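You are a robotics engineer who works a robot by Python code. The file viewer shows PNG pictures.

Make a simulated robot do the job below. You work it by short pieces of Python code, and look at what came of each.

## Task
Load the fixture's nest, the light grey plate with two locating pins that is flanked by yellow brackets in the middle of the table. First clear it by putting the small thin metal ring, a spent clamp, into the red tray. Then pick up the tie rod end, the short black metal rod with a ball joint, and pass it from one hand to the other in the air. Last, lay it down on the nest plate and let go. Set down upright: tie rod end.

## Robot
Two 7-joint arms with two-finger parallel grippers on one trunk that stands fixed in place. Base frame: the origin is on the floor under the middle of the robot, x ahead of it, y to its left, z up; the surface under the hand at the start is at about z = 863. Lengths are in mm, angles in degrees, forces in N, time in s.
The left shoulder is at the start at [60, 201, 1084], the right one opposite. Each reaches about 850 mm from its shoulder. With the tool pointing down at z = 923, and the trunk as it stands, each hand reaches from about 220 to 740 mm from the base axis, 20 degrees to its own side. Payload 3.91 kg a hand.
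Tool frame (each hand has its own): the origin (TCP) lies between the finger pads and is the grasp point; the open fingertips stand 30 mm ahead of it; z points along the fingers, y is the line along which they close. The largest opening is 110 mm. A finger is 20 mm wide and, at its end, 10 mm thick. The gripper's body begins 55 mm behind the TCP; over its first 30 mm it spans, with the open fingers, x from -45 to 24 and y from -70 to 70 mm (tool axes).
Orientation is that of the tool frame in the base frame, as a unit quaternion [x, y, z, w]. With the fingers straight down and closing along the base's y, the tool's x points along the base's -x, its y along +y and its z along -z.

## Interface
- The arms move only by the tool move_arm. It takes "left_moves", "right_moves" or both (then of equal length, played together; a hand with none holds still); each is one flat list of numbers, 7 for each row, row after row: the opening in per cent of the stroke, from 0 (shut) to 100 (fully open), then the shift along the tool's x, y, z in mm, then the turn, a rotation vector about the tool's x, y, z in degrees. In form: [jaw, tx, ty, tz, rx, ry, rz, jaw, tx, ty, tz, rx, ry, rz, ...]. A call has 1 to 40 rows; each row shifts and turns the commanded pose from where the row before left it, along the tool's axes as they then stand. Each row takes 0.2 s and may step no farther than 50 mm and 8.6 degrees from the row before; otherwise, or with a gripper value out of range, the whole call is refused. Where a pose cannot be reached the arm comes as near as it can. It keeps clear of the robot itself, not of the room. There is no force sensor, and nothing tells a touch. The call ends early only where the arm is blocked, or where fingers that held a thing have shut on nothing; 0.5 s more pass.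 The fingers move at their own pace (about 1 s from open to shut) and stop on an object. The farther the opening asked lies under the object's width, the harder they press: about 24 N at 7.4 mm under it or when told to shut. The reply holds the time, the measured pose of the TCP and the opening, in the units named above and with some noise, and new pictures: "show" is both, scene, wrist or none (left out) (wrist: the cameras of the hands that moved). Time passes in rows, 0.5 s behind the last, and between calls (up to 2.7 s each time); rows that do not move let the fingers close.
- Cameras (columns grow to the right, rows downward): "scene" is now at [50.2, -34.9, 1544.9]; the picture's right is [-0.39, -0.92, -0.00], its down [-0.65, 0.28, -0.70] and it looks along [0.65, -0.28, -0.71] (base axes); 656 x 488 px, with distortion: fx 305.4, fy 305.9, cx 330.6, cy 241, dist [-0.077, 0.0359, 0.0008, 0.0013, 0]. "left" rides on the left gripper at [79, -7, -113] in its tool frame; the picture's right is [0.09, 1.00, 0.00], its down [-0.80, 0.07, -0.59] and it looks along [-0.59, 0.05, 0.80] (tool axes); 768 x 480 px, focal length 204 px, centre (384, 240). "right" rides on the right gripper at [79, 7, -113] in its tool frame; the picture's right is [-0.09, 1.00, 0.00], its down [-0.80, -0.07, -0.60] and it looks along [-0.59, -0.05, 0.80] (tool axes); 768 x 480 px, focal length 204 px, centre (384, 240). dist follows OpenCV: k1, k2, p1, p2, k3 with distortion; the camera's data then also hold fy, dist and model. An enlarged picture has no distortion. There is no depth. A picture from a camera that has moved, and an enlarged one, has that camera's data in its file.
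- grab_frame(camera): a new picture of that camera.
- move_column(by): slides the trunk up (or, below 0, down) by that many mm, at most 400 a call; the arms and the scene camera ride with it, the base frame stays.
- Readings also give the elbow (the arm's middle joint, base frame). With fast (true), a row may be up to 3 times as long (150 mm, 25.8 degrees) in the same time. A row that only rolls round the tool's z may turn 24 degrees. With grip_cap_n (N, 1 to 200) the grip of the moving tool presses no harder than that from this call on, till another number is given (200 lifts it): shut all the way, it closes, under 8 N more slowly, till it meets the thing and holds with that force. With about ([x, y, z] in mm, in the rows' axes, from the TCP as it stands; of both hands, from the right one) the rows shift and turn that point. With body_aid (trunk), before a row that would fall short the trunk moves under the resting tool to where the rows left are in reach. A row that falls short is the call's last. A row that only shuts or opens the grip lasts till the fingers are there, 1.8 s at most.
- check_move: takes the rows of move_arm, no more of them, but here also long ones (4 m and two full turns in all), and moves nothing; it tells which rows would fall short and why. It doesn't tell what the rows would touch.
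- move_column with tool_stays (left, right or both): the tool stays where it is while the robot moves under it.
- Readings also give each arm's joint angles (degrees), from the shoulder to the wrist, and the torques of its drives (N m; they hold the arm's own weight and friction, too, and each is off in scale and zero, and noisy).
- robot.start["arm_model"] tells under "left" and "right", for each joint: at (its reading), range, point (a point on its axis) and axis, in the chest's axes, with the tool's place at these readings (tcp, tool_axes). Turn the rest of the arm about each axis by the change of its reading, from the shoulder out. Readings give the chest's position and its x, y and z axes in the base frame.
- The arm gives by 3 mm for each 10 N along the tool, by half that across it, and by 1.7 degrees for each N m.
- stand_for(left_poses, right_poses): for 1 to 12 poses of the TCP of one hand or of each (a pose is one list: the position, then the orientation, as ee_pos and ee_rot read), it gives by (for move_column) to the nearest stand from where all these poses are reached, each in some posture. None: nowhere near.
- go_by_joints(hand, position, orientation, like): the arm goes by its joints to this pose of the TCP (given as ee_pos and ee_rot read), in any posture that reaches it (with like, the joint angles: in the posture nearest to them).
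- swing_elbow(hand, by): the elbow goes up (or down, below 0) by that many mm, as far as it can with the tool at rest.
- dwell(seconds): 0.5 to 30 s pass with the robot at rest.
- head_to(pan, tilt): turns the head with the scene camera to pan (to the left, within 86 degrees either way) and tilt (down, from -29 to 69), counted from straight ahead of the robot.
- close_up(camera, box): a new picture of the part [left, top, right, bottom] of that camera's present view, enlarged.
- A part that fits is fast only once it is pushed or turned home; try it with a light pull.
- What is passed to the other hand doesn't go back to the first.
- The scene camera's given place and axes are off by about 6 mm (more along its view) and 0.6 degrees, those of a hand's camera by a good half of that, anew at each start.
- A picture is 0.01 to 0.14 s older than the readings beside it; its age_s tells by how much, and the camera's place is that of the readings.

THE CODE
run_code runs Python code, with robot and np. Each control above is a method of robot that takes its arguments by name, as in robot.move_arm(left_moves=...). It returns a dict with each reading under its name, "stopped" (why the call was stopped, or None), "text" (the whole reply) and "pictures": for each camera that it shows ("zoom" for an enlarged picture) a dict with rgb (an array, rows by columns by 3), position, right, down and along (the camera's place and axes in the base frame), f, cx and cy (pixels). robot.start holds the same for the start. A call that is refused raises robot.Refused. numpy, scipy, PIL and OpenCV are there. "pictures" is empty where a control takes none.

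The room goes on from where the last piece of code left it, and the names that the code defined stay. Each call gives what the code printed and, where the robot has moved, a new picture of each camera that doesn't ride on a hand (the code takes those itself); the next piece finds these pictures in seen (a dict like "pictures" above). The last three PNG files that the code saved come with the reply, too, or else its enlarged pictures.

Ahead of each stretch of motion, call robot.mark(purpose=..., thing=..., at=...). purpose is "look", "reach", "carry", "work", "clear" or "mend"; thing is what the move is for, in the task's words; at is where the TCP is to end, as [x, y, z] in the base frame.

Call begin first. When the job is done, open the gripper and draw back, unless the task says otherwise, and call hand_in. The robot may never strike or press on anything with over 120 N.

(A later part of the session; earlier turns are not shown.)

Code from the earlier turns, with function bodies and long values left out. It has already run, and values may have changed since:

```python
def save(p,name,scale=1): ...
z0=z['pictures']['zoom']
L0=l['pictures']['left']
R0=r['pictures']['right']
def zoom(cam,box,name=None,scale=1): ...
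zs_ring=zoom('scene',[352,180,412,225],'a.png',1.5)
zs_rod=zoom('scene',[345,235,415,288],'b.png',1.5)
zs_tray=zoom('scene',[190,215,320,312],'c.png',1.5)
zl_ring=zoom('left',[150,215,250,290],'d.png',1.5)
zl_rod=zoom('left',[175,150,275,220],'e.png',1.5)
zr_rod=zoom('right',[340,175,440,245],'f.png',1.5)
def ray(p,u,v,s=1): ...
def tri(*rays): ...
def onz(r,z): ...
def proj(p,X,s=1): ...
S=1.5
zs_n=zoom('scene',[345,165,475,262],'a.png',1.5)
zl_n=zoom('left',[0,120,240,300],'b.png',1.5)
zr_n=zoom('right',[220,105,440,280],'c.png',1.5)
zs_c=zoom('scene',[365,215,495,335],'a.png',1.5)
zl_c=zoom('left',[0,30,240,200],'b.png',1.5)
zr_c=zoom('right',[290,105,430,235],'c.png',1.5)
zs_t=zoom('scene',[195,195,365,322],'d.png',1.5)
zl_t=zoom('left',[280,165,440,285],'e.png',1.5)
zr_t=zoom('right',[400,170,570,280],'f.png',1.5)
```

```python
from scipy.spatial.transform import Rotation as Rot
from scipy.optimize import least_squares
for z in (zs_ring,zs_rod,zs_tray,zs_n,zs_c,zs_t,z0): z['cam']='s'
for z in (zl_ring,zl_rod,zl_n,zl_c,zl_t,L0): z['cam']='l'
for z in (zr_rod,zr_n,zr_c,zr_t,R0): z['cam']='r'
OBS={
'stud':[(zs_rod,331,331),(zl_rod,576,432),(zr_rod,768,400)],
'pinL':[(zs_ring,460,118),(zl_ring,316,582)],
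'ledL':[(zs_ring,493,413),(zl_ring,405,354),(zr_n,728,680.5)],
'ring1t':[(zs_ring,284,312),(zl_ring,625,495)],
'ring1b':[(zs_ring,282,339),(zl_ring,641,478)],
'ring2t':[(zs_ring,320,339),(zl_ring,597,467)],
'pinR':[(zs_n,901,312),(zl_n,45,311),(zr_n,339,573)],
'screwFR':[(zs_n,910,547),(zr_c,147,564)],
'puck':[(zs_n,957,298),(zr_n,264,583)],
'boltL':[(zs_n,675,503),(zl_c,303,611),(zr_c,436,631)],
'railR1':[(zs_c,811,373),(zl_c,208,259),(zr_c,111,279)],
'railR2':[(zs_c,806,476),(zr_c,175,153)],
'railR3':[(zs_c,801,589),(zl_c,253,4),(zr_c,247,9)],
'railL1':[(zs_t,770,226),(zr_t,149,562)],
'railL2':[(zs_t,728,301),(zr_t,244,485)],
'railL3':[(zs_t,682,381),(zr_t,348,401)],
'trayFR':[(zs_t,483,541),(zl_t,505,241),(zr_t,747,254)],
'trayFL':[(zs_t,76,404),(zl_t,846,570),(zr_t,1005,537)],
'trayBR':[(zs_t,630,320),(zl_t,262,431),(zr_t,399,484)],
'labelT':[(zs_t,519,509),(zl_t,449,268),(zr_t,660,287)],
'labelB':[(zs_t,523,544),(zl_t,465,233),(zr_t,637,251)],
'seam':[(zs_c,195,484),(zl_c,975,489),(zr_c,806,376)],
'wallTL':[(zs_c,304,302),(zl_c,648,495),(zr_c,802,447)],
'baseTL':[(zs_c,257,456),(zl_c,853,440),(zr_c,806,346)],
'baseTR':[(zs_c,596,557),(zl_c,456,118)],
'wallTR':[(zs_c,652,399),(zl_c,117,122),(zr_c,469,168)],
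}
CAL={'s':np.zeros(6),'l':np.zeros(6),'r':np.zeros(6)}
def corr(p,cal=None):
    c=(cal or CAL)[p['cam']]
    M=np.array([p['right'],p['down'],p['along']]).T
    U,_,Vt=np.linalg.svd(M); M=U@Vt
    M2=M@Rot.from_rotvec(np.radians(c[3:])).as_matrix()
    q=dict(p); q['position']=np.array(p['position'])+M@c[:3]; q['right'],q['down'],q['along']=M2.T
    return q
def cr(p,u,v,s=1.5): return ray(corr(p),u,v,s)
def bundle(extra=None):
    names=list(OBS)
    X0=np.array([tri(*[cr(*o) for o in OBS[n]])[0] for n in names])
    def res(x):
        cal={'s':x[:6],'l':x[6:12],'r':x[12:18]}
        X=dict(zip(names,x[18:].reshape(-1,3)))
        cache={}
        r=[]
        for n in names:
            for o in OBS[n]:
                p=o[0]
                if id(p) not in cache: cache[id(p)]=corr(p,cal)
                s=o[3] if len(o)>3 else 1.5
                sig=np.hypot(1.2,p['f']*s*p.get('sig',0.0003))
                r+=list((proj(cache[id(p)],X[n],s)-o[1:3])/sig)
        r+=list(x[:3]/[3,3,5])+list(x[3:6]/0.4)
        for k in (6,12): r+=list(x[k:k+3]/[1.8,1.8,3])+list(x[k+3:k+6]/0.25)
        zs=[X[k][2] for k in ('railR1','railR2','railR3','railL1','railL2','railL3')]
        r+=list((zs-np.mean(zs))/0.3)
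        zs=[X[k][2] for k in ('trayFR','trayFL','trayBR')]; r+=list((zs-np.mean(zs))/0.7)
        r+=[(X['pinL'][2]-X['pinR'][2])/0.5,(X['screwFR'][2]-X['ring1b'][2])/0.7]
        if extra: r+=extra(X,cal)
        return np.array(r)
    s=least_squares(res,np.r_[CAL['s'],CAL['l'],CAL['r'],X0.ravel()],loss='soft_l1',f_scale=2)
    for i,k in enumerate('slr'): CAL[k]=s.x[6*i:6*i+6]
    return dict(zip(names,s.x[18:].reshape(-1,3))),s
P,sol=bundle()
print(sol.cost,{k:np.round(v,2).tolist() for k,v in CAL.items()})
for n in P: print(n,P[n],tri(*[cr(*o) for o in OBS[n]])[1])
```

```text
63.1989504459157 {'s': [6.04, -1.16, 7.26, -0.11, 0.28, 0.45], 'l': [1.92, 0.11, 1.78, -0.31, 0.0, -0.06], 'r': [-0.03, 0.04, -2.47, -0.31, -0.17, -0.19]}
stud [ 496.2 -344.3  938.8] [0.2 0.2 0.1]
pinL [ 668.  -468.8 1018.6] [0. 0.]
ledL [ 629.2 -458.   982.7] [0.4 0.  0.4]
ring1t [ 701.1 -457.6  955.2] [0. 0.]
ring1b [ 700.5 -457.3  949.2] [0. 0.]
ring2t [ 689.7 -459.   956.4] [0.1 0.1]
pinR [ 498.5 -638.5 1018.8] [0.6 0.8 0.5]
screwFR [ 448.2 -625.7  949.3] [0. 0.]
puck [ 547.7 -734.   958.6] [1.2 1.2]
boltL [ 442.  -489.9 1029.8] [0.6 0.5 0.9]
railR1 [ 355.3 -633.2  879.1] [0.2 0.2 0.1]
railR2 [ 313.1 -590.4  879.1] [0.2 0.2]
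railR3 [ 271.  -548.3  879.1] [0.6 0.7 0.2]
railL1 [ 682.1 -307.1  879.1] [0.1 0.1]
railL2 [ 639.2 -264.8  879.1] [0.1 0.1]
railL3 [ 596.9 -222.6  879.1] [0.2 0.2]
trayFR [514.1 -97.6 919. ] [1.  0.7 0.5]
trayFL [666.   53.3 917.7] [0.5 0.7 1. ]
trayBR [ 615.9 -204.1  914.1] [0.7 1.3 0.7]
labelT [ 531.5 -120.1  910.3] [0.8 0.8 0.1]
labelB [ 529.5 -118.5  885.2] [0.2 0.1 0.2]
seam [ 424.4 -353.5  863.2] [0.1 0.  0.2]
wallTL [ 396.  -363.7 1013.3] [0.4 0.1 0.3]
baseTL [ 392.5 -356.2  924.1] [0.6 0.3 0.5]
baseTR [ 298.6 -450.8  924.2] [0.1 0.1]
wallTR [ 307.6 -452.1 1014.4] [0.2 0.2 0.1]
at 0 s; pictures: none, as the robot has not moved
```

```python
U=np.array([1,1,0])/2**.5; V=np.array([1,-1,0])/2**.5; Z=np.array([0,0,1.])
C=(P['pinL']+P['pinR'])/2; C[2]=0
def T(X): d=np.array(X)-C; return np.array([d@U,d@V,d[2]])
def B(u,v,z): return C+u*U+v*V+z*Z
for n in P: print(n,T(P[n]))
zn=949.3
def circ(pts):
    pts=np.array(pts)[:,:2]; A=np.c_[2*pts,np.ones(len(pts))]; s=np.linalg.lstsq(A,(pts**2).sum(1),rcond=None)[0]
    r=np.sqrt(s[2]+s[:2]@s[:2]); return s[:2],r,np.linalg.norm(pts-s[:2],axis=1)-r
rp=[onz(cr(zs_ring,*p),956) for p in [(284,312),(250,307),(215,312),(190,328),(181,350),(192,376),(220,392),(255,398),(295,391),(318,373),(324,355),(320,339)]]
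c,r_,e=circ(rp); print('ring',c,r_,e,T([*c,956]))
print('ear',[T(onz(cr(zs_ring,*p),956)) for p in [(176,314),(203,302)]], 'gap',T(rp[0]),T(rp[-1]))
print('block top',[T(onz(cr(zs_ring,*p),980)) for p in [(301,455),(352,352),(450,372),(403,477)]])
print('block bot',[T(onz(cr(zs_ring,*p),zn)) for p in [(287,582),(387,605),(413,592),(493,609)]])
print('pin base',[T(onz(cr(zs_ring,*p),980)) for p in [(368,268),(511,280),(438,316)]])
print('plate',[T(onz(cr(zs_n,*p),zn)) for p in [(148,136),(23,365),(968,598)]])
for nm,o in {
 'hex near top':[(zs_rod,570,217),(zl_rod,400,497)],
 'hex near top2':[(zs_rod,612,240),(zl_rod,358,457),(zr_rod,393,456)],
 'hex near 3':[(zs_rod,627,286),(zl_rod,370,418),(zr_rod,386,417)],
 'cable end':[(zs_rod,787,262),(zl_rod,72,303),(zr_rod,358,360)],
 'yellow TL':[(zs_c,333,260),(zl_c,612,530),(zr_c,738,487)],
 'yellow BL':[(zs_c,347,212),(zl_c,580,582),(zr_c,679,551)],
 }.items():
    X,e=tri(*[cr(*k) for k in o]); print(nm,X,T(X),e)
# head rim circle at several heights in each camera
for zz in (890,893,896,899,902):
    a=circ([onz(cr(zs_rod,*p),zz) for p in [(200,490),(212,532),(250,560),(300,570),(350,563),(385,538),(398,505),(215,453)]])
    b=circ([onz(cr(zl_rod,*p),zz) for p in [(627,285),(645,260),(690,251),(735,264),(780,300),(810,345),(814,390),(780,424)]])
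    c_=circ([onz(cr(zr_rod,*p),zz) for p in [(685,300),(700,263),(735,238),(780,234),(820,252),(843,290),(833,335),(700,345)]])
    print(zz,a[:2],b[:2],c_[:2])
```

```text
stud [  86.5 -209.6  938.8]
pinL [ 119.9   -0.1 1018.6]
ledL [100.1 -35.1 982.7]
ring1t [151.2  15.4 955.2]
ring1b [151.   14.8 949.2]
ring2t [142.2   8.3 956.4]
pinR [-119.9    0.1 1018.8]
screwFR [-146.4  -44.5  949.3]
puck [-152.7  102.4  958.6]
boltL [ -54.8 -144.9 1029.8]
railR1 [-217.4 -105.   879.1]
railR2 [-217.  -165.1  879.1]
railR3 [-217.  -224.6  879.1]
railL1 [ 244.2 -104.5  879.1]
railL2 [ 243.8 -164.7  879.1]
railL3 [ 243.7 -224.5  879.1]
trayFR [ 273.6 -371.4  919. ]
trayFL [ 487.7 -370.7  917.7]
trayBR [ 270.2 -224.1  914.1]
labelT [ 269.9 -343.2  910.3]
labelB [ 269.7 -345.7  885.2]
seam [  29.2 -253.9  863.2]
wallTL [   1.9 -266.7 1013.3]
baseTL [   4.7 -274.5  924.1]
baseTR [-128.6 -274.   924.2]
wallTR [-123.1 -266.7 1014.4]
ring [ 691.7 -445.5] 13.839810241281276 [ 0.4  0.1 -0.  -0.3 -0.3  0.2  0.2  0.1 -0.  -0.3 -0.2  0. ] [153.2   0.2 956. ]
ear [array([170.2,   6.3, 956. ]), array([166.4,  11.7, 956. ])] gap [151.   14.3 956. ] [142.2   8.7 956. ]
block top [array([129.8, -55.3, 980. ]), array([129.3, -23.4, 980. ]), array([111.1, -22.7, 980. ]), array([111.2, -54.7, 980. ])]
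block bot [array([129.9, -54.2, 949.3]), array([111.1, -53.8, 949.3]), array([107.7, -48.6, 949.3]), array([ 92.9, -48. , 949.3])]
pin base [array([133.4,   2. , 980. ]), array([107.6,   8. , 980. ]), array([117.5,  -7.4, 980. ])]
plate [array([193.2, 107.7, 949.3]), array([193.8, -64.2, 949.3]), array([-167.9,  -64.1,  949.3])]
hex near top [ 542.6 -432.   886.2] [  57.3 -114.8  886.2] [0. 0.]
hex near top2 [ 533.9 -437.4  885.9] [  47.3 -117.1  885.9] [0.6 0.5 0.8]
hex near 3 [ 528.3 -439.   876.3] [  42.2 -119.9  876.3] [0.4 0.3 0.2]
cable end [ 480.8 -436.8  932.6] [  10.1 -155.1  932.6] [0.2 0.3 0.5]
yellow TL [ 409.3 -385.1 1012.1] [  -3.8 -242.2 1012.1] [1.3 0.7 1.2]
yellow BL [ 429.6 -406.2 1012.1] [  -4.4 -212.9 1012.1] [0.8 0.4 0.5]
890 (array([ 496.8, -341.7]), np.float64(19.39759812943203)) (array([ 496.3, -343.8]), np.float64(19.5003573990253)) (array([ 497.3, -340.8]), np.float64(19.347235410527595))
893 (array([ 494.8, -340.3]), np.float64(19.30814755347077)) (array([ 495. , -341.7]), np.float64(19.367559836759295)) (array([ 495.7, -341.1]), np.float64(19.223244126407934))
896 (array([ 492.7, -338.9]), np.float64(19.218696977517197)) (array([ 493.6, -339.7]), np.float64(19.23476227450407)) (array([ 494.2, -341.3]), np.float64(19.09925284230067))
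899 (array([ 490.7, -337.6]), np.float64(19.12924640154708)) (array([ 492.3, -337.6]), np.float64(19.10196471223243)) (array([ 492.6, -341.6]), np.float64(18.975261558184574))
902 (array([ 488.6, -336.2]), np.float64(19.03979582560145)) (array([ 490.9, -335.5]), np.float64(18.969167149974712)) (array([ 491.1, -341.8]), np.float64(18.85127027408108))
at 0 s; pictures: none, as the robot has not moved
```

```python
ST=dict(robot.start)
def pose(h,st=None):
    st=st or ST
    return np.array(st[h+'_ee_pos'],float),Rot.from_quat(st[h+'_ee_rot'])
RD=Rot.from_quat([0,1,0,0])
def ori(head,tilt,side=0):
    # head: heading of -tool x ; tilt: fingers lean toward that heading ; side: fingers lean toward +tool y
    return Rot.from_euler('z',head,degrees=True)*Rot.from_euler('y',-tilt,degrees=True)*RD*Rot.from_euler('x',-side,degrees=True)
def row(p0,R0_,p1,R1,j):
    return [float(j),*map(float,R0_.inv().apply(p1-p0)),*map(float,(R0_.inv()*R1).as_rotvec(degrees=True))]
print(ori(0,20).as_matrix(),ori(0,0,10).as_matrix())
ring=np.array([691.7,-445.5,949.3])
p0,R0r=pose('right')
for hd,t,sd in [(-21,0,0),(-21,8,0),(-21,10,0),(-21,12,0),(-21,14,0),(-21,16,0),(-21,20,0),(45,25,0),(35,25,0)]:
    R=ori(hd,t,sd); p=ring+[0,0,3]-R.apply([0,0,30])
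    print(hd,t,sd,'wrist dist',np.linalg.norm(p-R.apply([0,0,205])-[60,-201,1084]).round(), robot.check_move(right_moves=row(p0,R0r,p,R,40))['text'])
zs_g=zoom('scene',[395,125,525,235],'a.png',1.5)
zs_g2=zoom('scene',[145,170,295,290],'b.png',1.5)
zr_g=zoom('right',[660,180,768,280],'c.png',1.5)
```

```text
[[-0.9  0.   0.3]
 [ 0.   1.   0. ]
 [-0.3  0.  -0.9]] [[-1.   0.   0. ]
 [ 0.   1.   0.2]
 [ 0.   0.2 -1. ]]
-21 0 0 wrist dist 685.0 right hand would fall short: row 1 (row 1: joint 4 at its end (1 is at the shoulder); short by 49.0 mm and 2.0 degrees; no clear posture reaches the last pose from here; it does with the tool turned by [-11.0, -28.0, 0.0] degrees about the base axes; with body_aid the robot looks for a place from which the rows are in reach)
-21 8 0 wrist dist 653.0 every row is in reach
-21 10 0 wrist dist 644.0 every row is in reach
-21 12 0 wrist dist 636.0 every row is in reach
-21 14 0 wrist dist 628.0 every row is in reach
-21 16 0 wrist dist 620.0 every row is in reach
-21 20 0 wrist dist 604.0 every row is in reach
45 25 0 wrist dist 649.0 every row is in reach
35 25 0 wrist dist 633.0 every row is in reach
at 0 s; pictures: scene, a.png, b.png, c.png
```

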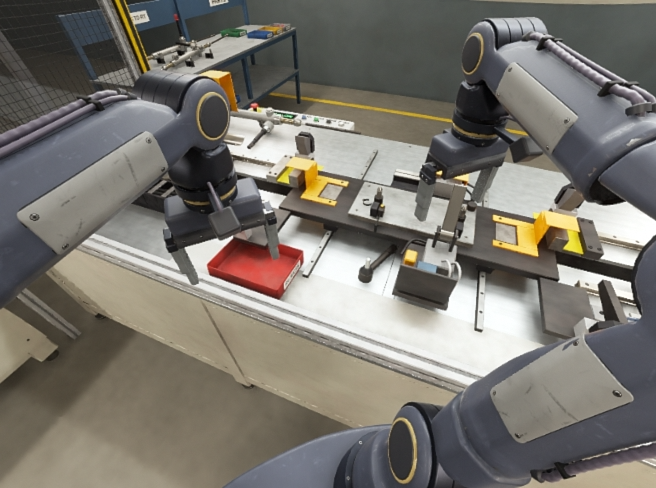

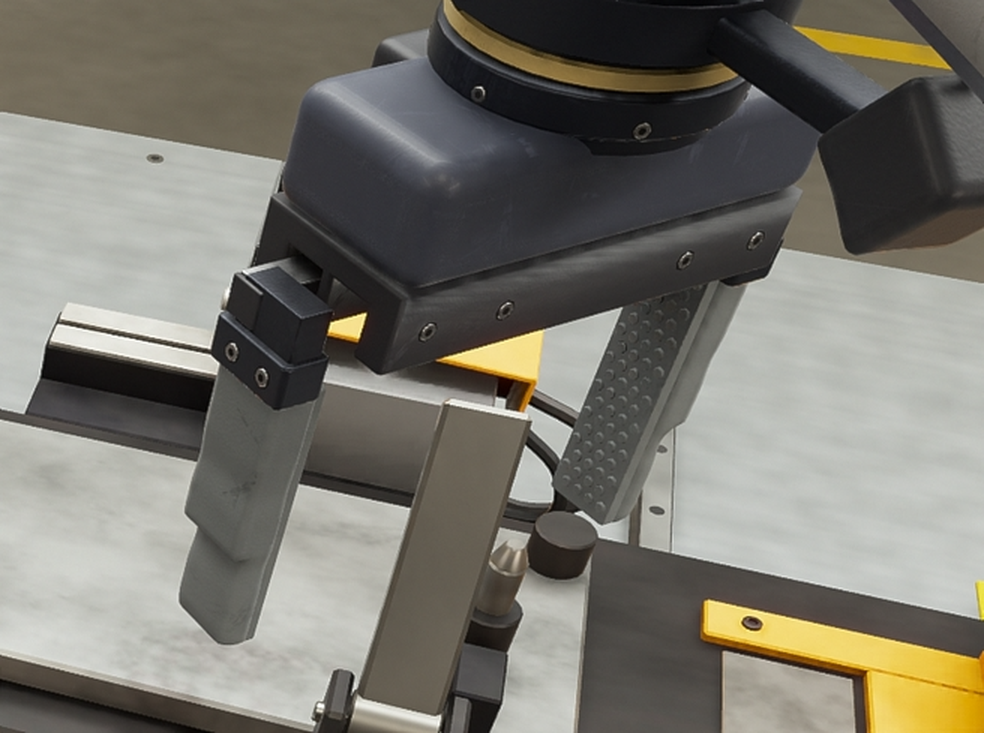

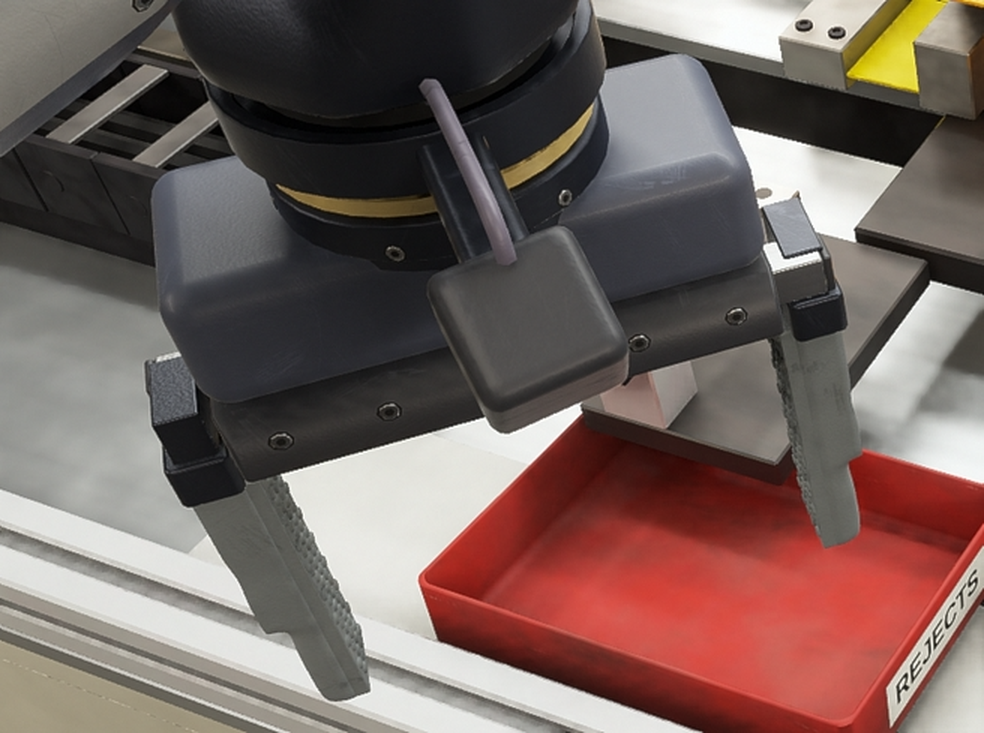

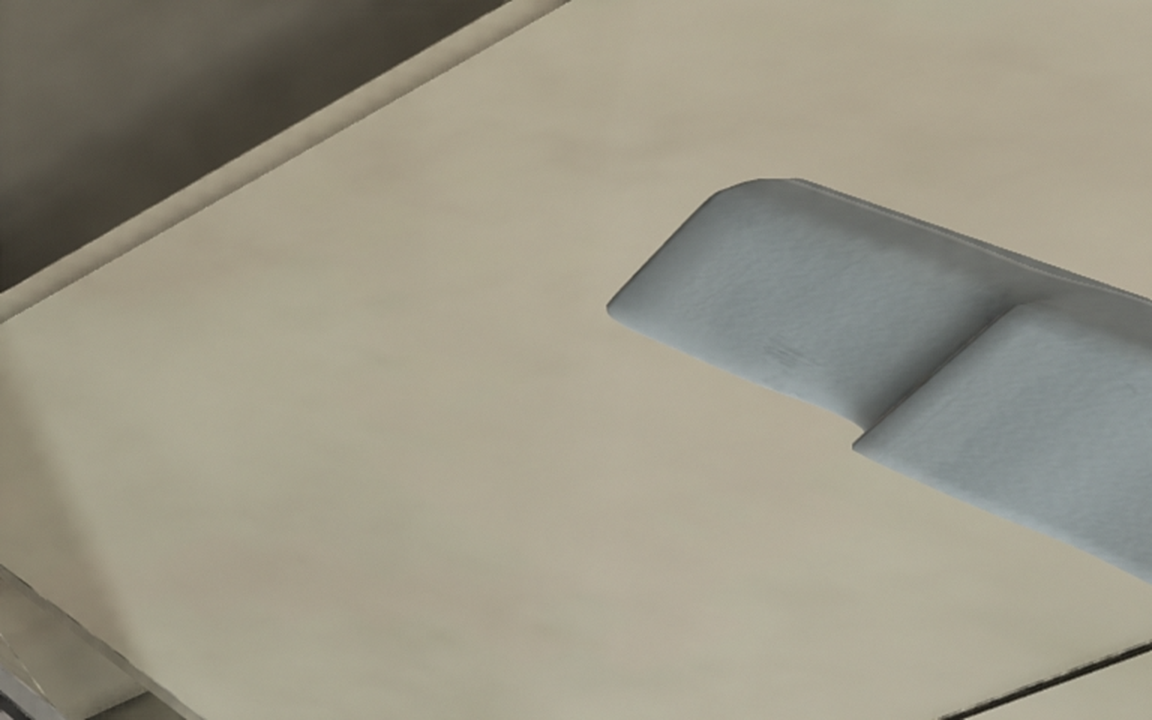

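```python
pr,Rr=pose('right'); pl,Rl=pose('left')
def tooltri(h,*obs):
    p,R=pose(h); X,e=tri(*[cr(*o) for o in obs]); return R.inv().apply(X-p),e
print(tooltri('right',(zs_g,552,484),(zr_n,549,512)))
print(tooltri('right',(zs_g,604,523),(zr_n,521,431)))
print(tooltri('right',(zs_g,251,637),(zr_t,412,187)))
print(tooltri('left',(zs_g2,826,548),(zl_t,265,186),(zr_g,797,179)))
for sx in (10,-10):
  for sy in (55,-55):
    X=pr+Rr.apply([sx,sy,30]); print('R',sx,sy,proj(corr(zs_g),X,1.5),proj(corr(zr_n),X,1.5),proj(corr(zr_t),X,1.5),'raw',proj(zr_n,X,1.5),proj(zr_t,X,1.5))
    X=pl+Rl.apply([sx,sy,30]); print('L',sx,sy,proj(corr(zs_g2),X,1.5),proj(corr(zl_t),X,1.5),proj(corr(zr_g),X,1.5),'raw',proj(zl_t,X,1.5))
print('screws',T(onz(cr(zs_ring,78,493),zn)),T(onz(cr(zs_ring,282,98),zn)))
zr_f=zoom('right',[280,170,500,290],'a.png',1.5); zr_f['cam']='r'
zl_f=zoom('left',[270,170,490,290],'b.png',1.5); zl_f['cam']='l'
```

```text
Traceback (most recent call last):
  File "code10", line 5, in <module>
    print(tooltri('right',(zs_g,552,484),(zr_n,549,512)))
          ~~~~~~~^^^^^^^^^^^^^^^^^^^^^^^^^^^^^^^^^^^^^^^
  File "code10", line 4, in tooltri
    p,R=pose(h); X,e=tri(*[cr(*o) for o in obs]); return R.inv().apply(X-p),e
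                           ~~^^^^
  File "code7", line 43, in cr
    def cr(p,u,v,s=1.5): return ray(corr(p),u,v,s)
                                    ~~~~^^^
  File "code7", line 37, in corr
    c=(cal or CAL)[p['cam']]
                   ~^^^^^^^
KeyError: 'cam'
at 0 s; pictures: none, as the robot has not moved
```

```python
def zoom(cam,box,name=None,scale=1.5):
    z=robot.close_up(camera=cam,box=[int(b) for b in box])['pictures']['zoom']; z['cam']=cam[0]
    if name: save(z,name,scale)
    return z
zs_g['cam']=zs_g2['cam']='s'; zr_g['cam']='r'
print(tooltri('right',(zs_g,552,484),(zr_n,549,512)))
print(tooltri('right',(zs_g,604,523),(zr_n,521,431)))
print(tooltri('right',(zs_g,251,637),(zr_t,412,187)))
print(tooltri('left',(zs_g2,826,548),(zl_t,265,186),(zr_g,797,179)))
for sx in (10,-10):
  for sy in (55,-55):
    X=pr+Rr.apply([sx,sy,30]); print('R',sx,sy,proj(corr(zs_g),X,1.5),proj(corr(zr_n),X,1.5),proj(corr(zr_t),X,1.5),'raw',proj(zr_n,X,1.5),proj(zr_t,X,1.5))
    X=pl+Rl.apply([sx,sy,30]); print('L',sx,sy,proj(corr(zs_g2),X,1.5),proj(corr(zl_t),X,1.5),proj(corr(zr_g),X,1.5),'raw',proj(zl_t,X,1.5))
print('screws',T(onz(cr(zs_ring,78,493),zn)),T(onz(cr(zs_ring,282,98),zn)))
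zr_f=zoom('right',[280,170,500,290],'a.png',1.5)
zl_f=zoom('left',[270,170,490,290],'b.png',1.5)
```

```text
(array([ -8.4, -50.6,  25.6]), array([0., 0.]))
(array([ 10.4, -51. ,  25.3]), array([0.1, 0.1]))
(array([ 9.2, 59.6, 27. ]), array([0.2, 0.2]))
(array([ 10.2, -53.9,  27.5]), array([0.7, 0.6, 0.3]))
R 10 55 [266.1 643.5] [1081.7  377.5] [365.9 174.9] raw [1082.3  378.8] [367. 177.]
L 10 55 [390.4 694.4] [1129.7  246.6] [1726.3  102.8] raw [1139.2  255.9]
R 10 -55 [608.1 531.8] [507.4 422.4] [-547.8  246.5] raw [499.8 426. ] [-559.9  252.2]
L 10 -55 [834.2 552.6] [266.7 178.6] [763.4 174.2] raw [287.3 189.8]
R -10 55 [218.7 596.1] [1070.2  469.2] [347.7 320.9] raw [1070.9  471.9] [348.8 325.1]
L -10 55 [379.9 634.3] [1088.6  375.6] [1533.5  244.3] raw [1098.2  383.1]
R -10 -55 [555.2 489.8] [535.6 508.1] [-503.   382.7] raw [528.8 512.9] [-513.7  390.5]
L -10 -55 [812.5 500.1] [286.8 317. ] [633.9 307.4] raw [305.6 326.1]
screws [173.4 -43.8 949.3] [173.2  91.3 949.3]
at 0 s; pictures: a.png, b.png
```

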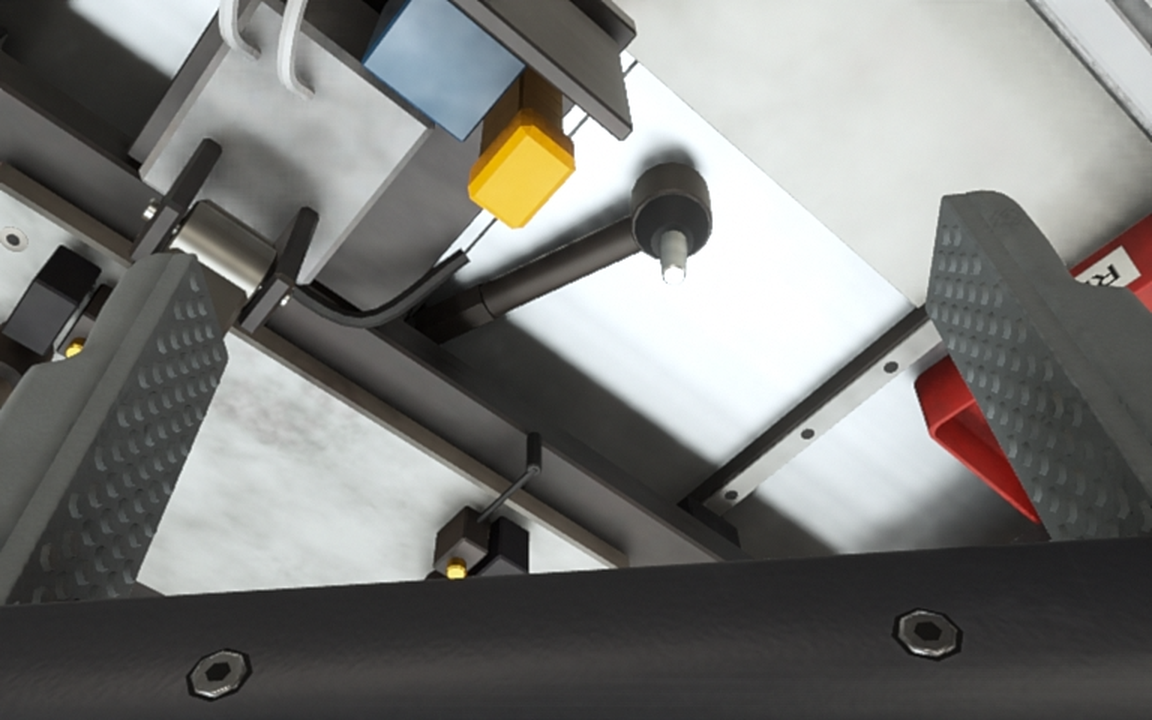

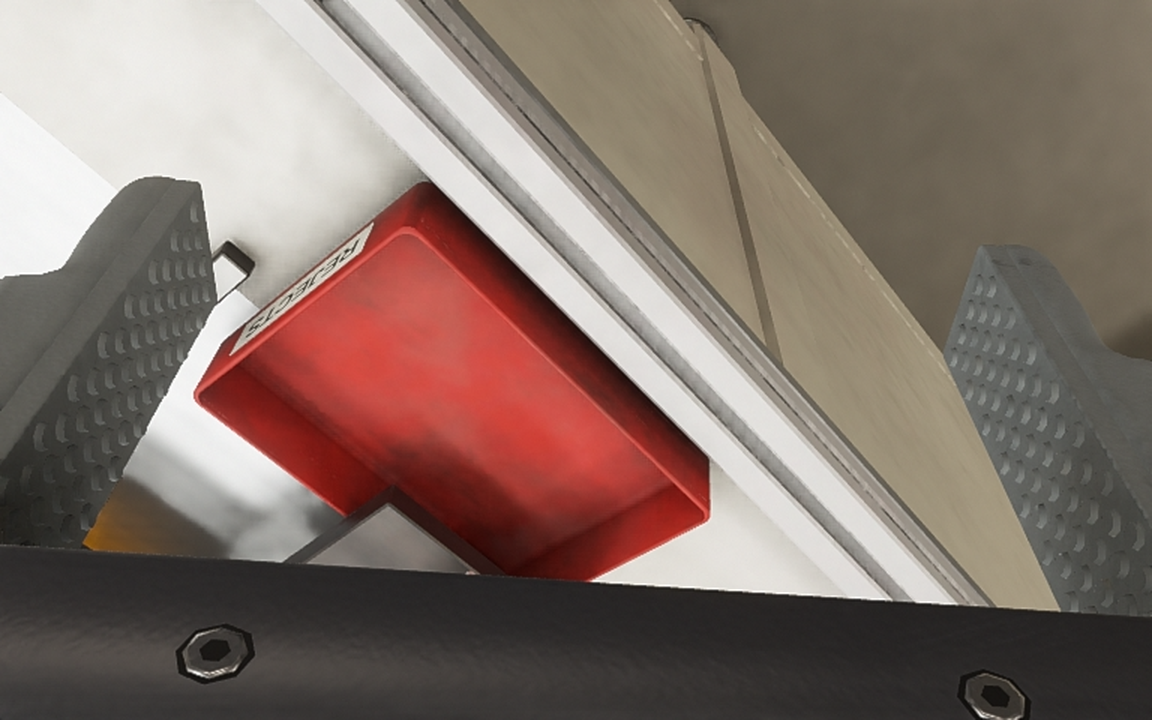

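```python
# gripper features: (hand, kind, sx, sy, picture, u, v)
for z in (zs_g,zs_g2,zr_g,zr_f,zl_f,L0,R0): z['st']=dict(robot.start)
GOBS=[('right','tip',1,-1,zr_f,193,255),('right','tip',-1,-1,zr_f,228,356),('right','tip',1,1,zr_f,942,196),('right','tip',-1,1,zr_f,925,308),
('left','tip',1,-1,zl_f,198,183),('left','tip',-1,-1,zl_f,217,300),('left','tip',1,1,zl_f,979,245),('left','tip',-1,1,zl_f,944,356),
('right','tip',-1,-1,zs_g,552,484),('right','tip',1,-1,zs_g,604,523),('right','tip',1,1,zs_g,251,637),
('left','tip',1,-1,zs_g2,826,548),('left','tip',1,1,zs_g2,370,691),
('right','si',0,-1,zr_f,218,673),('right','si',0,1,zr_f,927,633),('left','si',0,-1,zl_f,214,651),('left','si',0,1,zl_f,994,696),
('right','so',0,-1,R0,403,439),('right','so',0,1,R0,772,417),('left','so',0,-1,L0,370,423),('left','so',0,1,L0,777,446),
('right','so',0,1,zs_g,427,331),('right','si',0,1,zs_g,505,309),('right','si',0,-1,zs_g,685,259),('right','so',0,-1,zs_g,756,240),
('left','so',0,1,zs_g2,281,441),('left','si',0,1,zs_g2,388,411),('left','si',0,-1,zs_g2,639,343),('left','so',0,-1,zs_g2,736,316)]
G=np.array([9.4,0,24,-64,25,46.])
def bundle(extra=None):
    global G
    names=list(OBS)
    X0=np.array([tri(*[cr(*o) for o in OBS[n]])[0] for n in names])
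    def res(x,show=False):
        cal={'s':x[:6],'l':x[6:12],'r':x[12:18]}; g=x[18:24]
        X=dict(zip(names,x[24:].reshape(-1,3)))
        cache={}
        def cc(p):
            if id(p) not in cache: cache[id(p)]=corr(p,cal)
            return cache[id(p)]
        r=[]
        for n in names:
            for o in OBS[n]:
                p=o[0]; s=o[3] if len(o)>3 else 1.5
                sig=np.hypot(1.2,p['f']*s*p.get('sig',0.0003))
                if n.startswith('tray') or n=='puck': sig*=3
                r+=list((proj(cc(p),X[n],s)-o[1:3])/sig)
        for h,k,sx,sy,p,u,v in GOBS:
            pp,RR=pose(h,p['st']); w=p['st'][h+'_gripper_width']/2
            loc={'tip':[sx*g[0],sy*(w+g[1]),30],'si':[g[2],sy*g[4],g[3]],'so':[g[2],sy*g[5],g[3]]}[k]
            Xw=pp+RR.apply(loc); q=cc(p); dep=(Xw-q['position'])@q['along']; k_=p['f']*1.5/dep
            e=(proj(q,Xw,1.5)-[u,v])/k_
            if show: print(h,k,sx,sy,p['cam'],e)
            r+=list(e/(0.35 if p['cam']==h[0] else 0.6))
        r+=list(x[:3]/[4,4,6])+list(x[3:6]/0.45)
        for k in (6,12): r+=list(x[k:k+3]/[2.2,2.2,3.5])+list(x[k+3:k+6]/0.28)
        r+=[(g[0]-9.5)/0.5,g[1]/0.7,(g[2]-24)/1]
        zs=[X[k][2] for k in ('railR1','railR2','railR3','railL1','railL2','railL3')]
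        r+=list((zs-np.mean(zs))/0.3)
        r+=[(X['pinL'][2]-X['pinR'][2])/0.5,(X['screwFR'][2]-X['ring1b'][2])/0.7]
        if extra: r+=extra(X,cal)
        return np.array(r)
    s=least_squares(res,np.r_[CAL['s'],CAL['l'],CAL['r'],G,X0.ravel()],loss='soft_l1',f_scale=2)
    for i,k in enumerate('slr'): CAL[k]=s.x[6*i:6*i+6]
    G=s.x[18:24]; s.show=lambda:res(s.x,True)
    return dict(zip(names,s.x[24:].reshape(-1,3))),s
P,sol=bundle(); sol.show()
print(sol.cost,{k:np.round(v,2).tolist() for k,v in CAL.items()},G)
for n in P: print(n,P[n],T(P[n]),tri(*[cr(*o) for o in OBS[n]])[1])
print(Rr.inv().apply(R0['position']-pr),Rl.inv().apply(L0['position']-pl), zr_f['position'],zl_f['position'])
```

```text
right tip 1 -1 r [ 0.2 -0.1]
right tip -1 -1 r [-0.1  0.3]
right tip 1 1 r [-0.  -0.2]
right tip -1 1 r [ 0.1 -0.3]
left tip 1 -1 l [0.1 0.3]
left tip -1 -1 l [-0.1  0.3]
left tip 1 1 l [0.1 0. ]
left tip -1 1 l [-0.1 -0.3]
right tip -1 -1 s [-0.1 -0.1]
right tip 1 -1 s [-0.5  0.2]
right tip 1 1 s [0.4 0.2]
left tip 1 -1 s [-0.3 -0.4]
left tip 1 1 s [0.1 0.2]
right si 0 -1 r [-0.1  0. ]
right si 0 1 r [-0.1 -0.1]
left si 0 -1 l [ 0. -0.]
left si 0 1 l [-0.1 -0.1]
right so 0 -1 r [-0.1  0.1]
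right so 0 1 r [0.1 0.2]
left so 0 -1 l [ 0.1 -0. ]
left so 0 1 l [-0.1 -0. ]
right so 0 1 s [0.2 0.2]
right si 0 1 s [0.1 0.2]
right si 0 -1 s [0.1 0. ]
right so 0 -1 s [-0.1 -0.2]
left so 0 1 s [-0.   0.1]
left si 0 1 s [0.2 0.1]
left si 0 -1 s [-0.  -0.2]
left so 0 -1 s [-0.  -0.2]
30.65215018147456 {'s': [8.69, -0.48, 9.22, -0.17, 0.31, 0.5], 'l': [0.74, -1.11, 4.95, -0.18, -0.19, -0.02], 'r': [-4.67, -0.85, -1.56, -0.19, -0.02, -0.07]} [  9.5   1.1  23.4 -64.   25.3  45.9]
stud [ 495.9 -347.3  935.4] [  84.1 -207.7  935.4] [0.1 0.1 0.1]
pinL [ 667.6 -472.2 1015.4] [ 117.3    2.  1015.4] [0. 0.]
ledL [ 629.  -461.6  979.2] [ 97.5 -32.7 979.2] [0.4 0.  0.3]
ring1t [ 700.7 -461.1  951.8] [148.5  17.6 951.8] [0.1 0.1]
ring1b [ 700.1 -460.9  945.8] [148.2  17.  945.8] [0. 0.]
ring2t [ 689.3 -462.5  953.1] [139.4  10.6 953.1] [0.1 0.1]
pinR [ 497.7 -642.3 1015.7] [-123.2    2.2 1015.7] [0.7 0.7 0.5]
screwFR [ 447.4 -629.4  945.9] [-149.6  -42.5  945.9] [0.1 0.1]
puck [ 545.8 -736.5  956.2] [-155.8  102.8  956.2] [1.3 1.3]
boltL [ 441.7 -493.9 1026.2] [ -57.8 -142.3 1026.2] [0.6 0.5 0.9]
railR1 [ 353.9 -636.1  876.7] [-220.5 -103.9  876.7] [0.3 0.3 0.1]
railR2 [ 311.7 -593.4  876.6] [-220.1 -163.9  876.6] [0.1 0.1]
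railR3 [ 269.7 -551.2  876.6] [-220.  -223.5  876.6] [0.5 0.7 0.2]
railL1 [ 681.1 -310.   876.6] [ 241.5 -103.1  876.6] [0.2 0.2]
railL2 [ 638.4 -267.6  876.6] [ 241.2 -163.3  876.6] [0.3 0.3]
railL3 [ 596.1 -225.3  876.6] [ 241.3 -223.1  876.6] [0. 0.]
trayFR [ 512.4 -100.4  918.7] [ 270.4 -370.6  918.7] [1.2 0.8 0.6]
trayFL [663.   49.4 918.1] [ 482.9 -370.   918.1] [0.2 0.2 0.4]
trayBR [ 621.3 -208.   903.4] [ 271.3 -217.5  903.4] [0.8 1.6 1. ]
labelT [ 530.5 -122.7  908.5] [ 267.4 -342.   908.5] [0.9 0.7 0.3]
labelB [ 528.5 -121.   883.5] [ 267.2 -344.6  883.5] [0.1 0.1 0. ]
seam [ 423.6 -356.3  860.2] [  26.7 -252.5  860.2] [0.2 0.2 0.3]
wallTL [ 395.8 -367.  1009.6] [  -0.6 -264.5 1009.6] [0.5 0.2 0.4]
baseTL [ 391.9 -359.2  920.7] [   2.2 -272.8  920.7] [0.5 0.3 0.6]
baseTR [ 297.8 -453.9  921. ] [-131.3 -272.4  921. ] [0.1 0.1]
wallTR [ 306.9 -455.8 1010.7] [-126.2 -264.6 1010.7] [0.1 0.2 0.1]
[  80.2    8.1 -113.8] [  79.7   -6.3 -113.9] [ 257.6 -380.8 1356.1] [ 297.8  -37.8 1331.9]
at 0 s; pictures: none, as the robot has not moved
```

```python
C=(P['pinL']+P['pinR'])/2; C[2]=0; zn=P['screwFR'][2]
def onvert(r,xy):
    o,d=r; t=((np.array(xy[:2])-o[:2])@d[:2])/(d[:2]@d[:2]); return o+t*d
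print('pin base top',T(onvert(cr(zs_ring,439,274),P['pinL']))-[0,0,zn],'cone base',T(onvert(cr(zs_ring,454,160),P['pinL']))-[0,0,zn])
rp=[onz(cr(zs_ring,*p),zn+6.7) for p in [(284,312),(250,307),(215,312),(190,328),(181,350),(192,376),(220,392),(255,398),(295,391),(318,373),(324,355),(320,339)]]
c,r_,e=circ(rp); ring=np.array([*c,zn]); print(ring,T(ring),r_)
def boxpts(x,y,z,n=4):
    g=[np.linspace(a,b,max(2,int(abs(b-a)/n)+1)) for a,b in (x,y,z)]
    Q=np.stack(np.meshgrid(*g,indexing='ij'),-1); m=np.ones(Q.shape[:3],bool); m[1:-1,1:-1,1:-1]=False
    return Q[m]
def fingers(w0,w1,n=4):
    f=np.r_[boxpts((-10,10),(w0/2,w1/2+10),(3,30),n),boxpts((-10,10),(w0/2,w1/2+15),(-45,3),n),boxpts((-11.5,11.5),(w0/2,w1/2+15),(-70,-45),n)]
    return np.r_[f,f*[1,-1,1]]
BODY=np.r_[boxpts((-25,25),(-60,60),(-115,-55),6),boxpts((-45,-25),(-35,35),(-115,-70),6),boxpts((-42,42),(-42,42),(-245,-115),8),boxpts((55,112),(-32,32),(-150,-98),6)]
def sd_box(Q,lo,hi):
    c=(np.array(lo)+hi)/2; h=(np.array(hi)-lo)/2; d=np.abs(Q-c)-h
    return np.linalg.norm(np.maximum(d,0),axis=1)+np.minimum(d.max(1),0)
def sd_cyl(Q,c,r,z0,z1):
    d=np.c_[np.linalg.norm(Q[:,:2]-c,axis=1)-r,np.abs(Q[:,2]-(z0+z1)/2)-(z1-z0)/2]
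    return np.linalg.norm(np.maximum(d,0),axis=1)+np.minimum(d.max(1),0)
def TT(W): d=W-C; return np.c_[d@U,d@V,d[:,2]]
def pinclear(Q):
    return min(sd_cyl(Q,[120,0],13.2,zn,zn+35).min(),sd_cyl(Q,[120,0],8,zn,zn+60).min(),sd_cyl(Q,[120,0],5.5,zn,zn+70).min(),sd_box(Q,[92,-55,zn],[130,-23,zn+32]).min())
def ringpose(hd,t,sd,dl,drag,fl=0.7,mar=5):
    R=ori(hd,t,sd); a=np.array([np.cos(np.radians(hd)),np.sin(np.radians(hd)),0]); y=np.cross(Z,a)
    w=29+2*mar+2*drag
    tip=ring+a*dl+y*drag; p=tip-R.apply([0,0,30])
    low=(p+R.apply([[sx*10,sy*(w/2+9),30] for sx in(1,-1) for sy in (1,-1)]))[:,2].min()
    p[2]+=zn+fl-low
    return p,R,w
out=[]
for hd in (10,15,20,25,30,35,40):
  for t in (8,10,12,14,16,18):
    for sd in (0,-1.5,-3):
      for dl in (3,5):
        for drag in (0,5,10,15,20,25):
            p,R,w=ringpose(hd,t,sd,dl,drag)
            wd=np.linalg.norm(p-R.apply([0,0,205])-[59,-202,1085])
            if wd>648: continue
            ov=[zn+7-(p+R.apply([dl,sy*14,30]))[2] for sy in (1,-1)]
            if min(ov)<3.5: continue
            cl=pinclear(TT(p+R.apply(np.r_[fingers(27,w),BODY])))
            if cl>3.5: out.append((drag,hd,t,sd,dl,wd,min(ov),cl))
for o in sorted(out)[:50]: print(np.array(o))
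```

```text
pin base top [119.9  -0.   34.7] cone base [120.   -0.   60.4]
[ 691.5 -449.1  945.9] [153.5   0.5 945.9] 13.849330725269535
[  0.   15.   12.   -1.5   5.  647.3   4.2   4. ]
[  0.   25.   14.   -1.5   5.  646.4   4.    4.2]
[  5.   15.   12.   -1.5   5.  644.3   4.    4.1]
[  5.   15.   12.    0.    5.  647.9   5.3   4. ]
[  5.   20.   12.   -1.5   5.  646.    4.    5.4]
[  5.   25.   12.   -1.5   3.  646.8   3.6   4.5]
[  5.   25.   14.   -1.5   5.  642.6   3.9   4.2]
[  5.   25.   14.    0.    5.  647.1   5.1   3.7]
[  5.   30.   14.   -1.5   5.  645.5   3.9   5.1]
[ 10.   10.   10.   -1.5   5.  647.2   4.1   4. ]
[ 10.   15.   10.   -1.5   3.  646.2   3.7   3.5]
[ 10.   15.   10.   -1.5   5.  647.8   4.1   5.3]
[ 10.   15.   12.   -1.5   5.  641.3   3.9   4.1]
[ 10.   15.   12.    0.    5.  644.9   5.3   4. ]
[ 10.   20.   10.   -1.5   3.  647.2   3.7   4.8]
[ 10.   20.   12.   -1.5   5.  642.7   3.9   5.4]
[ 10.   20.   12.    0.    5.  646.7   5.3   5. ]
[ 10.   25.   12.   -1.5   3.  643.1   3.5   4.4]
[ 10.   25.   12.   -1.5   5.  644.4   3.9   6.4]
[ 10.   25.   12.    0.    3.  647.5   4.8   4.4]
[ 10.   25.   14.   -1.5   5.  638.9   3.8   4.3]
[ 10.   25.   14.    0.    5.  643.4   5.1   3.7]
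[ 10.   30.   12.   -1.5   3.  645.3   3.5   5.3]
[ 10.   30.   12.   -1.5   5.  646.4   3.9   7.3]
[ 10.   30.   14.   -1.5   5.  641.6   3.8   5.3]
[ 10.   30.   14.    0.    5.  646.4   5.1   4.1]
[ 10.   35.   12.   -1.5   3.  647.8   3.5   5.9]
[ 10.   35.   14.   -1.5   5.  644.5   3.8   5.5]
[ 10.   40.   14.   -1.5   5.  647.8   3.8   5.6]
[ 10.   40.   16.   -1.5   5.  644.3   3.6   3.6]
[ 15.   10.   10.   -1.5   5.  644.6   3.9   4.1]
[ 15.   10.   10.    0.    5.  647.7   5.4   3.6]
[ 15.   15.   10.   -1.5   3.  643.3   3.6   3.7]
[ 15.   15.   10.   -1.5   5.  644.9   3.9   5.4]
[ 15.   15.   12.   -1.5   5.  638.3   3.8   4. ]
[ 15.   15.   12.    0.    5.  641.8   5.3   4.1]
[ 15.   20.   10.   -1.5   3.  643.9   3.6   4.7]
[ 15.   20.   10.   -1.5   5.  645.4   3.9   6.6]
[ 15.   20.   10.    0.    3.  647.9   5.1   4.4]
[ 15.   20.   12.   -1.5   5.  639.3   3.8   5.4]
[ 15.   20.   12.    0.    5.  643.3   5.3   4.9]
[ 15.   25.   10.   -1.5   3.  644.9   3.6   5.8]
[ 15.   25.   10.   -1.5   5.  646.3   3.9   7.7]
[ 15.   25.   12.   -1.5   5.  640.7   3.8   6.5]
[ 15.   25.   12.    0.    3.  643.8   4.8   4.4]
[ 15.   25.   12.    0.    5.  645.1   5.3   5.7]
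[ 15.   25.   14.   -1.5   5.  635.2   3.6   4.4]
[ 15.   25.   14.    0.    5.  639.6   5.1   3.6]
[ 15.   30.   10.   -1.5   3.  646.3   3.6   6.5]
[ 15.   30.   10.   -1.5   5.  647.5   3.9   8.5]
at 0 s; pictures: none, as the robot has not moved
```

```python
from scipy.interpolate import CubicSpline, PchipInterpolator
from scipy.spatial.transform import Slerp
def onplane(r,n,d0):
    o,d=r; t=(d0-(o-C)@n)/(d@n); return o+t*d
bR,e=tri(cr(zs_n,851,546),cr(zr_c,288,539)); print('boltR',T(bR),e,'boltL',T(P['boltL']))
for uu in (-72,-70,-68): print('arm TL',T(onplane(cr(zs_n,822,150),U,uu)),'TR',T(onplane(cr(zs_n,919,168),U,-170-uu)))
print('arm TL tri',[ (T(x),e) for x,e in [tri(cr(zs_g,445,402),cr(zs_n,822,150))]] if 0 else '')
print('back box', T(tri(cr(zs_n,936,66),cr(zl_n,62,533))[0]), T(tri(cr(zs_n,388,37),cr(zl_n,640,685))[0]))
CMD={h:list(pose(h))+[100.] for h in ('left','right')}
CMD['left'][1]=RD; CMD['right'][1]=RD
def bez(pts,s):
    pts=[np.array(p,float) for p in pts]
    while len(pts)>1: pts=[a*(1-s)+b*s for a,b in zip(pts,pts[1:])]
    return pts[0]
def ease(n,acc=0.3):
    t=(np.arange(n)+.5)/n; v=np.minimum(1,np.minimum(t,1-t)/acc); v=np.sin(v*np.pi/2)
    return np.cumsum(v)/v.sum()
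def path(h,ctrl,R1,j1,n,rs=(0,1),js=(0,1),start=None):
    p0,R0_,j0=start or CMD[h]
    ss=np.linspace(0,1,300); Q=np.array([bez([p0]+list(ctrl),s) for s in ss]); L=np.r_[0,np.cumsum(np.linalg.norm(np.diff(Q,axis=0),axis=1))]+ss*1e-6
    sl=Slerp([0,1],Rot.concatenate([R0_,R1])); out=[]
    for e in ease(n):
        p=np.array([np.interp(e*L[-1],L,Q[:,k]) for k in range(3)])
        fr=np.clip((e-rs[0])/(rs[1]-rs[0]),0,1); fj=np.clip((e-js[0])/(js[1]-js[0]),0,1)
        out.append([p,sl(fr),j0+(j1-j0)*fj])
    return out
def rows(h,tr,verbose=True):
    p,R,_=CMD[h]; o=[]
    for p1,R1,j in tr: o.append(row(p,R,p1,R1,j)); p,R=p1,R1
    o=np.array(o)
    if verbose: print(h,len(o),'rows; max step',np.linalg.norm(o[:,1:4],axis=1).max().round(1),np.linalg.norm(o[:,4:],axis=1).max().round(1))
    return [float(x) for x in o.ravel()]
def check(**k): return robot.check_move(**{h+'_moves':rows(h,t) for h,t in k.items()})['text']
def go(left=None,right=None,**kw):
    global ST
    k={h:t for h,t in (('left',left),('right',right)) if t}
    r=robot.move_arm(**{h+'_moves':rows(h,t) for h,t in k.items()},**kw); ST=r
    print(r['text']); print('stopped',r['stopped'])
    for h,t in k.items():
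        CMD[h]=list(t[-1]); p,R=pose(h); print(h,'err',p-CMD[h][0],(R*CMD[h][1].inv()).as_rotvec(degrees=True))
    return r
pg,Rg,wg=ringpose(22,12.5,-1,5,10); print(pg,wg,pinclear(TT(pg+Rg.apply(np.r_[fingers(27,wg),BODY]))))
ph=pg-Rg.apply([0,0,70])
tr=path('right',[ph+[-120,50,170],ph-Rg.apply([0,0,90]),ph],Rg,wg/1.1,14,rs=(0,.85),js=(0.1,.7))
tr2=path('right',[pg],Rg,wg/1.1,6,start=tr[-1])
print(check(right=tr+tr2))
for p,R,j in tr+tr2: print(T(p),np.linalg.norm(p-R.apply([0,0,205])-[59,-202,1085]).round(),np.linalg.norm(p-R.apply([0,0,205])-[59,-202,1140]).round(),pinclear(TT(p+R.apply(np.r_[fingers(j*1.1,j*1.1),BODY]))).round(1))
print(robot.stand_for(right_poses=[[*map(float,p),*map(float,R.as_quat())] for p,R,j in (tr+tr2)[8:]])['text'])
```

```text
boltR [-109.8 -142.6 1025.3] [1.3 1.3] boltL [ -54.8 -144.4 1026.2]
arm TL [ -72.   -33.7 1096.7] TR [ -98.   -71.4 1120.9]
arm TL [ -70.   -57.4 1111.6] TR [-100.   -55.8 1111.1]
arm TL [ -68.   -81.1 1126.5] TR [-102.   -40.2 1101.3]
arm TL tri 
back box [-124.6  212.9  995.9] [109.6 226.4 946.4]
[ 686.2 -439.9  978.7] 59 5.434419924714177
right 20 rows; max step 37.8 2.7
every row is in reach
[ -49.4 -287.2 1241.3] 497.0 458.0 344.7
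[ -35.9 -272.6 1238.6] 505.0 468.0 327.1
[ -15.9 -250.1 1233.6] 519.0 483.0 301.3
[   7.1 -222.7 1226.3] 535.0 502.0 271.6
[  29.7 -193.9 1216.7] 553.0 521.0 242.5
[  50.9 -164.8 1205. ] 571.0 541.0 212.0
[  70.6 -135.8 1190.6] 588.0 561.0 178.8
[  88.5 -107.3 1173.4] 605.0 580.0 146.6
[ 104.4  -80.  1152.6] 620.0 598.0 115.4
[ 118.2  -55.  1127.9] 632.0 613.0 84.5
[ 129.4  -34.7 1099.7] 641.0 624.0 53.0
[ 137.   -22.5 1072.9] 646.0 632.0 26.1
[ 141.3  -17.7 1053.8] 646.0 634.0 8.8
[ 142.7  -16.8 1047. ] 646.0 634.0 6.8
[ 143.9  -16.2 1041. ] 645.0 634.0 6.9
[ 146.6  -14.8 1027.1] 644.0 634.0 6.6
[ 149.5  -13.3 1012.8] 643.0 635.0 6.4
[152.3 -11.8 998.5] 643.0 636.0 6.5
[155.  -10.4 984.7] 643.0 637.0 6.3
[156.2  -9.8 978.7] 643.0 638.0 6.5
by: None
at 0 s; pictures: scene
```

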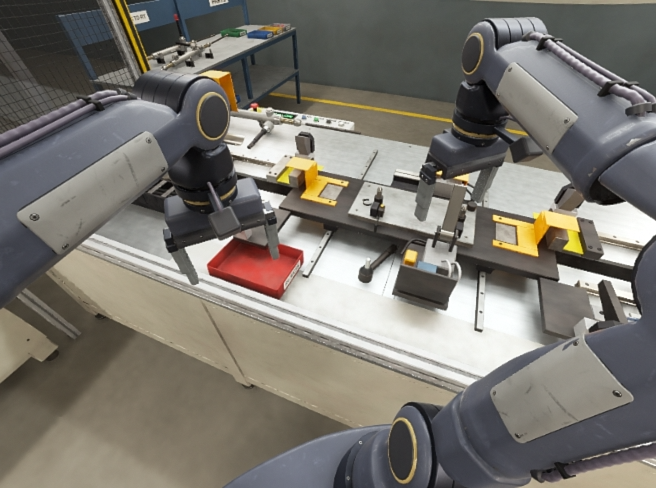

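```python
def L3(p): return [round(float(x),1) for x in p]
robot.mark(purpose='reach',thing='small thin metal ring (spent clamp)',at=L3(pg))
r=robot.move_column(by=55); ST=r; print(r['text'])
dz=r['chest position'][2]-robot.start['chest position'][2]
for h in ('left','right'): CMD[h][0]=(CMD[h][0]+[0,0,dz]+pose(h)[0])/2
ph=pg-Rg.apply([0,0,85])
tr=path('right',[ph+[-120,50,175],ph-Rg.apply([0,0,80]),ph],Rg,wg/1.1,14,rs=(0,.85),js=(0.1,.7))
ck=check(right=tr); print(ck)
if 'every row' in ck:
    r=go(right=tr,show='wrist'); R1=r['pictures']['right']; R1['cam']='r'; R1['st']=r; save(R1,'a.png',1.5)
    print(proj(corr(R1),ring))
```

```text
t: 1.3
left_ee_pos: [376.5, -30.9, 1273.5]
left_ee_rot: [-0.001, 1.0, -0.001, -0.001]
left_gripper_width: 109.9
left_joint angles: [-47.9, 26.9, -2.1, 74.3, -12.8, 93.4, 46.8]
left_joint torques: [-5.26, -12.34, 0.54, -5.79, -0.04, 0.13, 0.02]
left_elbow: [165.4, 197.6, 1460.0]
right_ee_pos: [338.1, -388.3, 1298.0]
right_ee_rot: [0.0, 1.0, 0.0, -0.001]
right_gripper_width: 109.8
right_joint angles: [24.9, -4.0, 13.4, 81.1, -18.8, 98.3, -14.9]
right_joint torques: [-1.52, -6.94, 3.06, -7.27, -0.05, 0.18, 0.02]
right_elbow: [36.5, -308.6, 1459.2]
trunk travel left (down, up): [-583.0, 7.0]
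chest position: [1.2, -1.4, 1137.9]
chest axes: [[1.0, 0.0, -0.0013], [0.0, 1.0, 0.001], [0.0013, -0.001, 1.0]]
head pan, tilt: [-23.2, 45.2]
right 14 rows; max step 38.9 2.7
every row is in reach
right 14 rows; max step 38.9 2.7
t: 5.1
left_ee_pos: [376.0, -31.0, 1273.9]
left_ee_rot: [-0.001, 1.0, 0.0, -0.001]
left_gripper_width: 109.9
left_joint angles: [-48.1, 26.7, -2.1, 74.5, -12.8, 93.5, 47.0]
left_joint torques: [-4.6, -12.28, 0.31, -5.67, -0.01, 0.04, 0.06]
left_elbow: [159.8, 197.9, 1461.2]
right_ee_pos: [666.2, -445.7, 1065.9]
right_ee_rot: [-0.19, 0.976, 0.014, 0.108]
right_gripper_width: 58.0
right_joint angles: [22.9, 57.2, 14.5, 29.0, -24.1, 78.5, -39.4]
right_joint torques: [-5.33, -19.86, 2.31, -6.39, 0.1, -0.21, -0.06]
right_elbow: [322.6, -369.3, 1274.6]
right joints allow a turn about the tool's z of: [220.0, -130.0]
trunk travel left (down, up): [-583.0, 7.0]
chest position: [2.1, -1.2, 1138.7]
chest axes: [[1.0, 0.0, -0.0022], [0.0, 1.0, 0.0011], [0.0022, -0.0011, 1.0]]
head pan, tilt: [-23.2, 45.2]
stopped None
right err [-2.4 -0.3  4.3] [0.2 0.1 0.2]
[376.7 171.9]
at 5 s; pictures: scene, a.png
```

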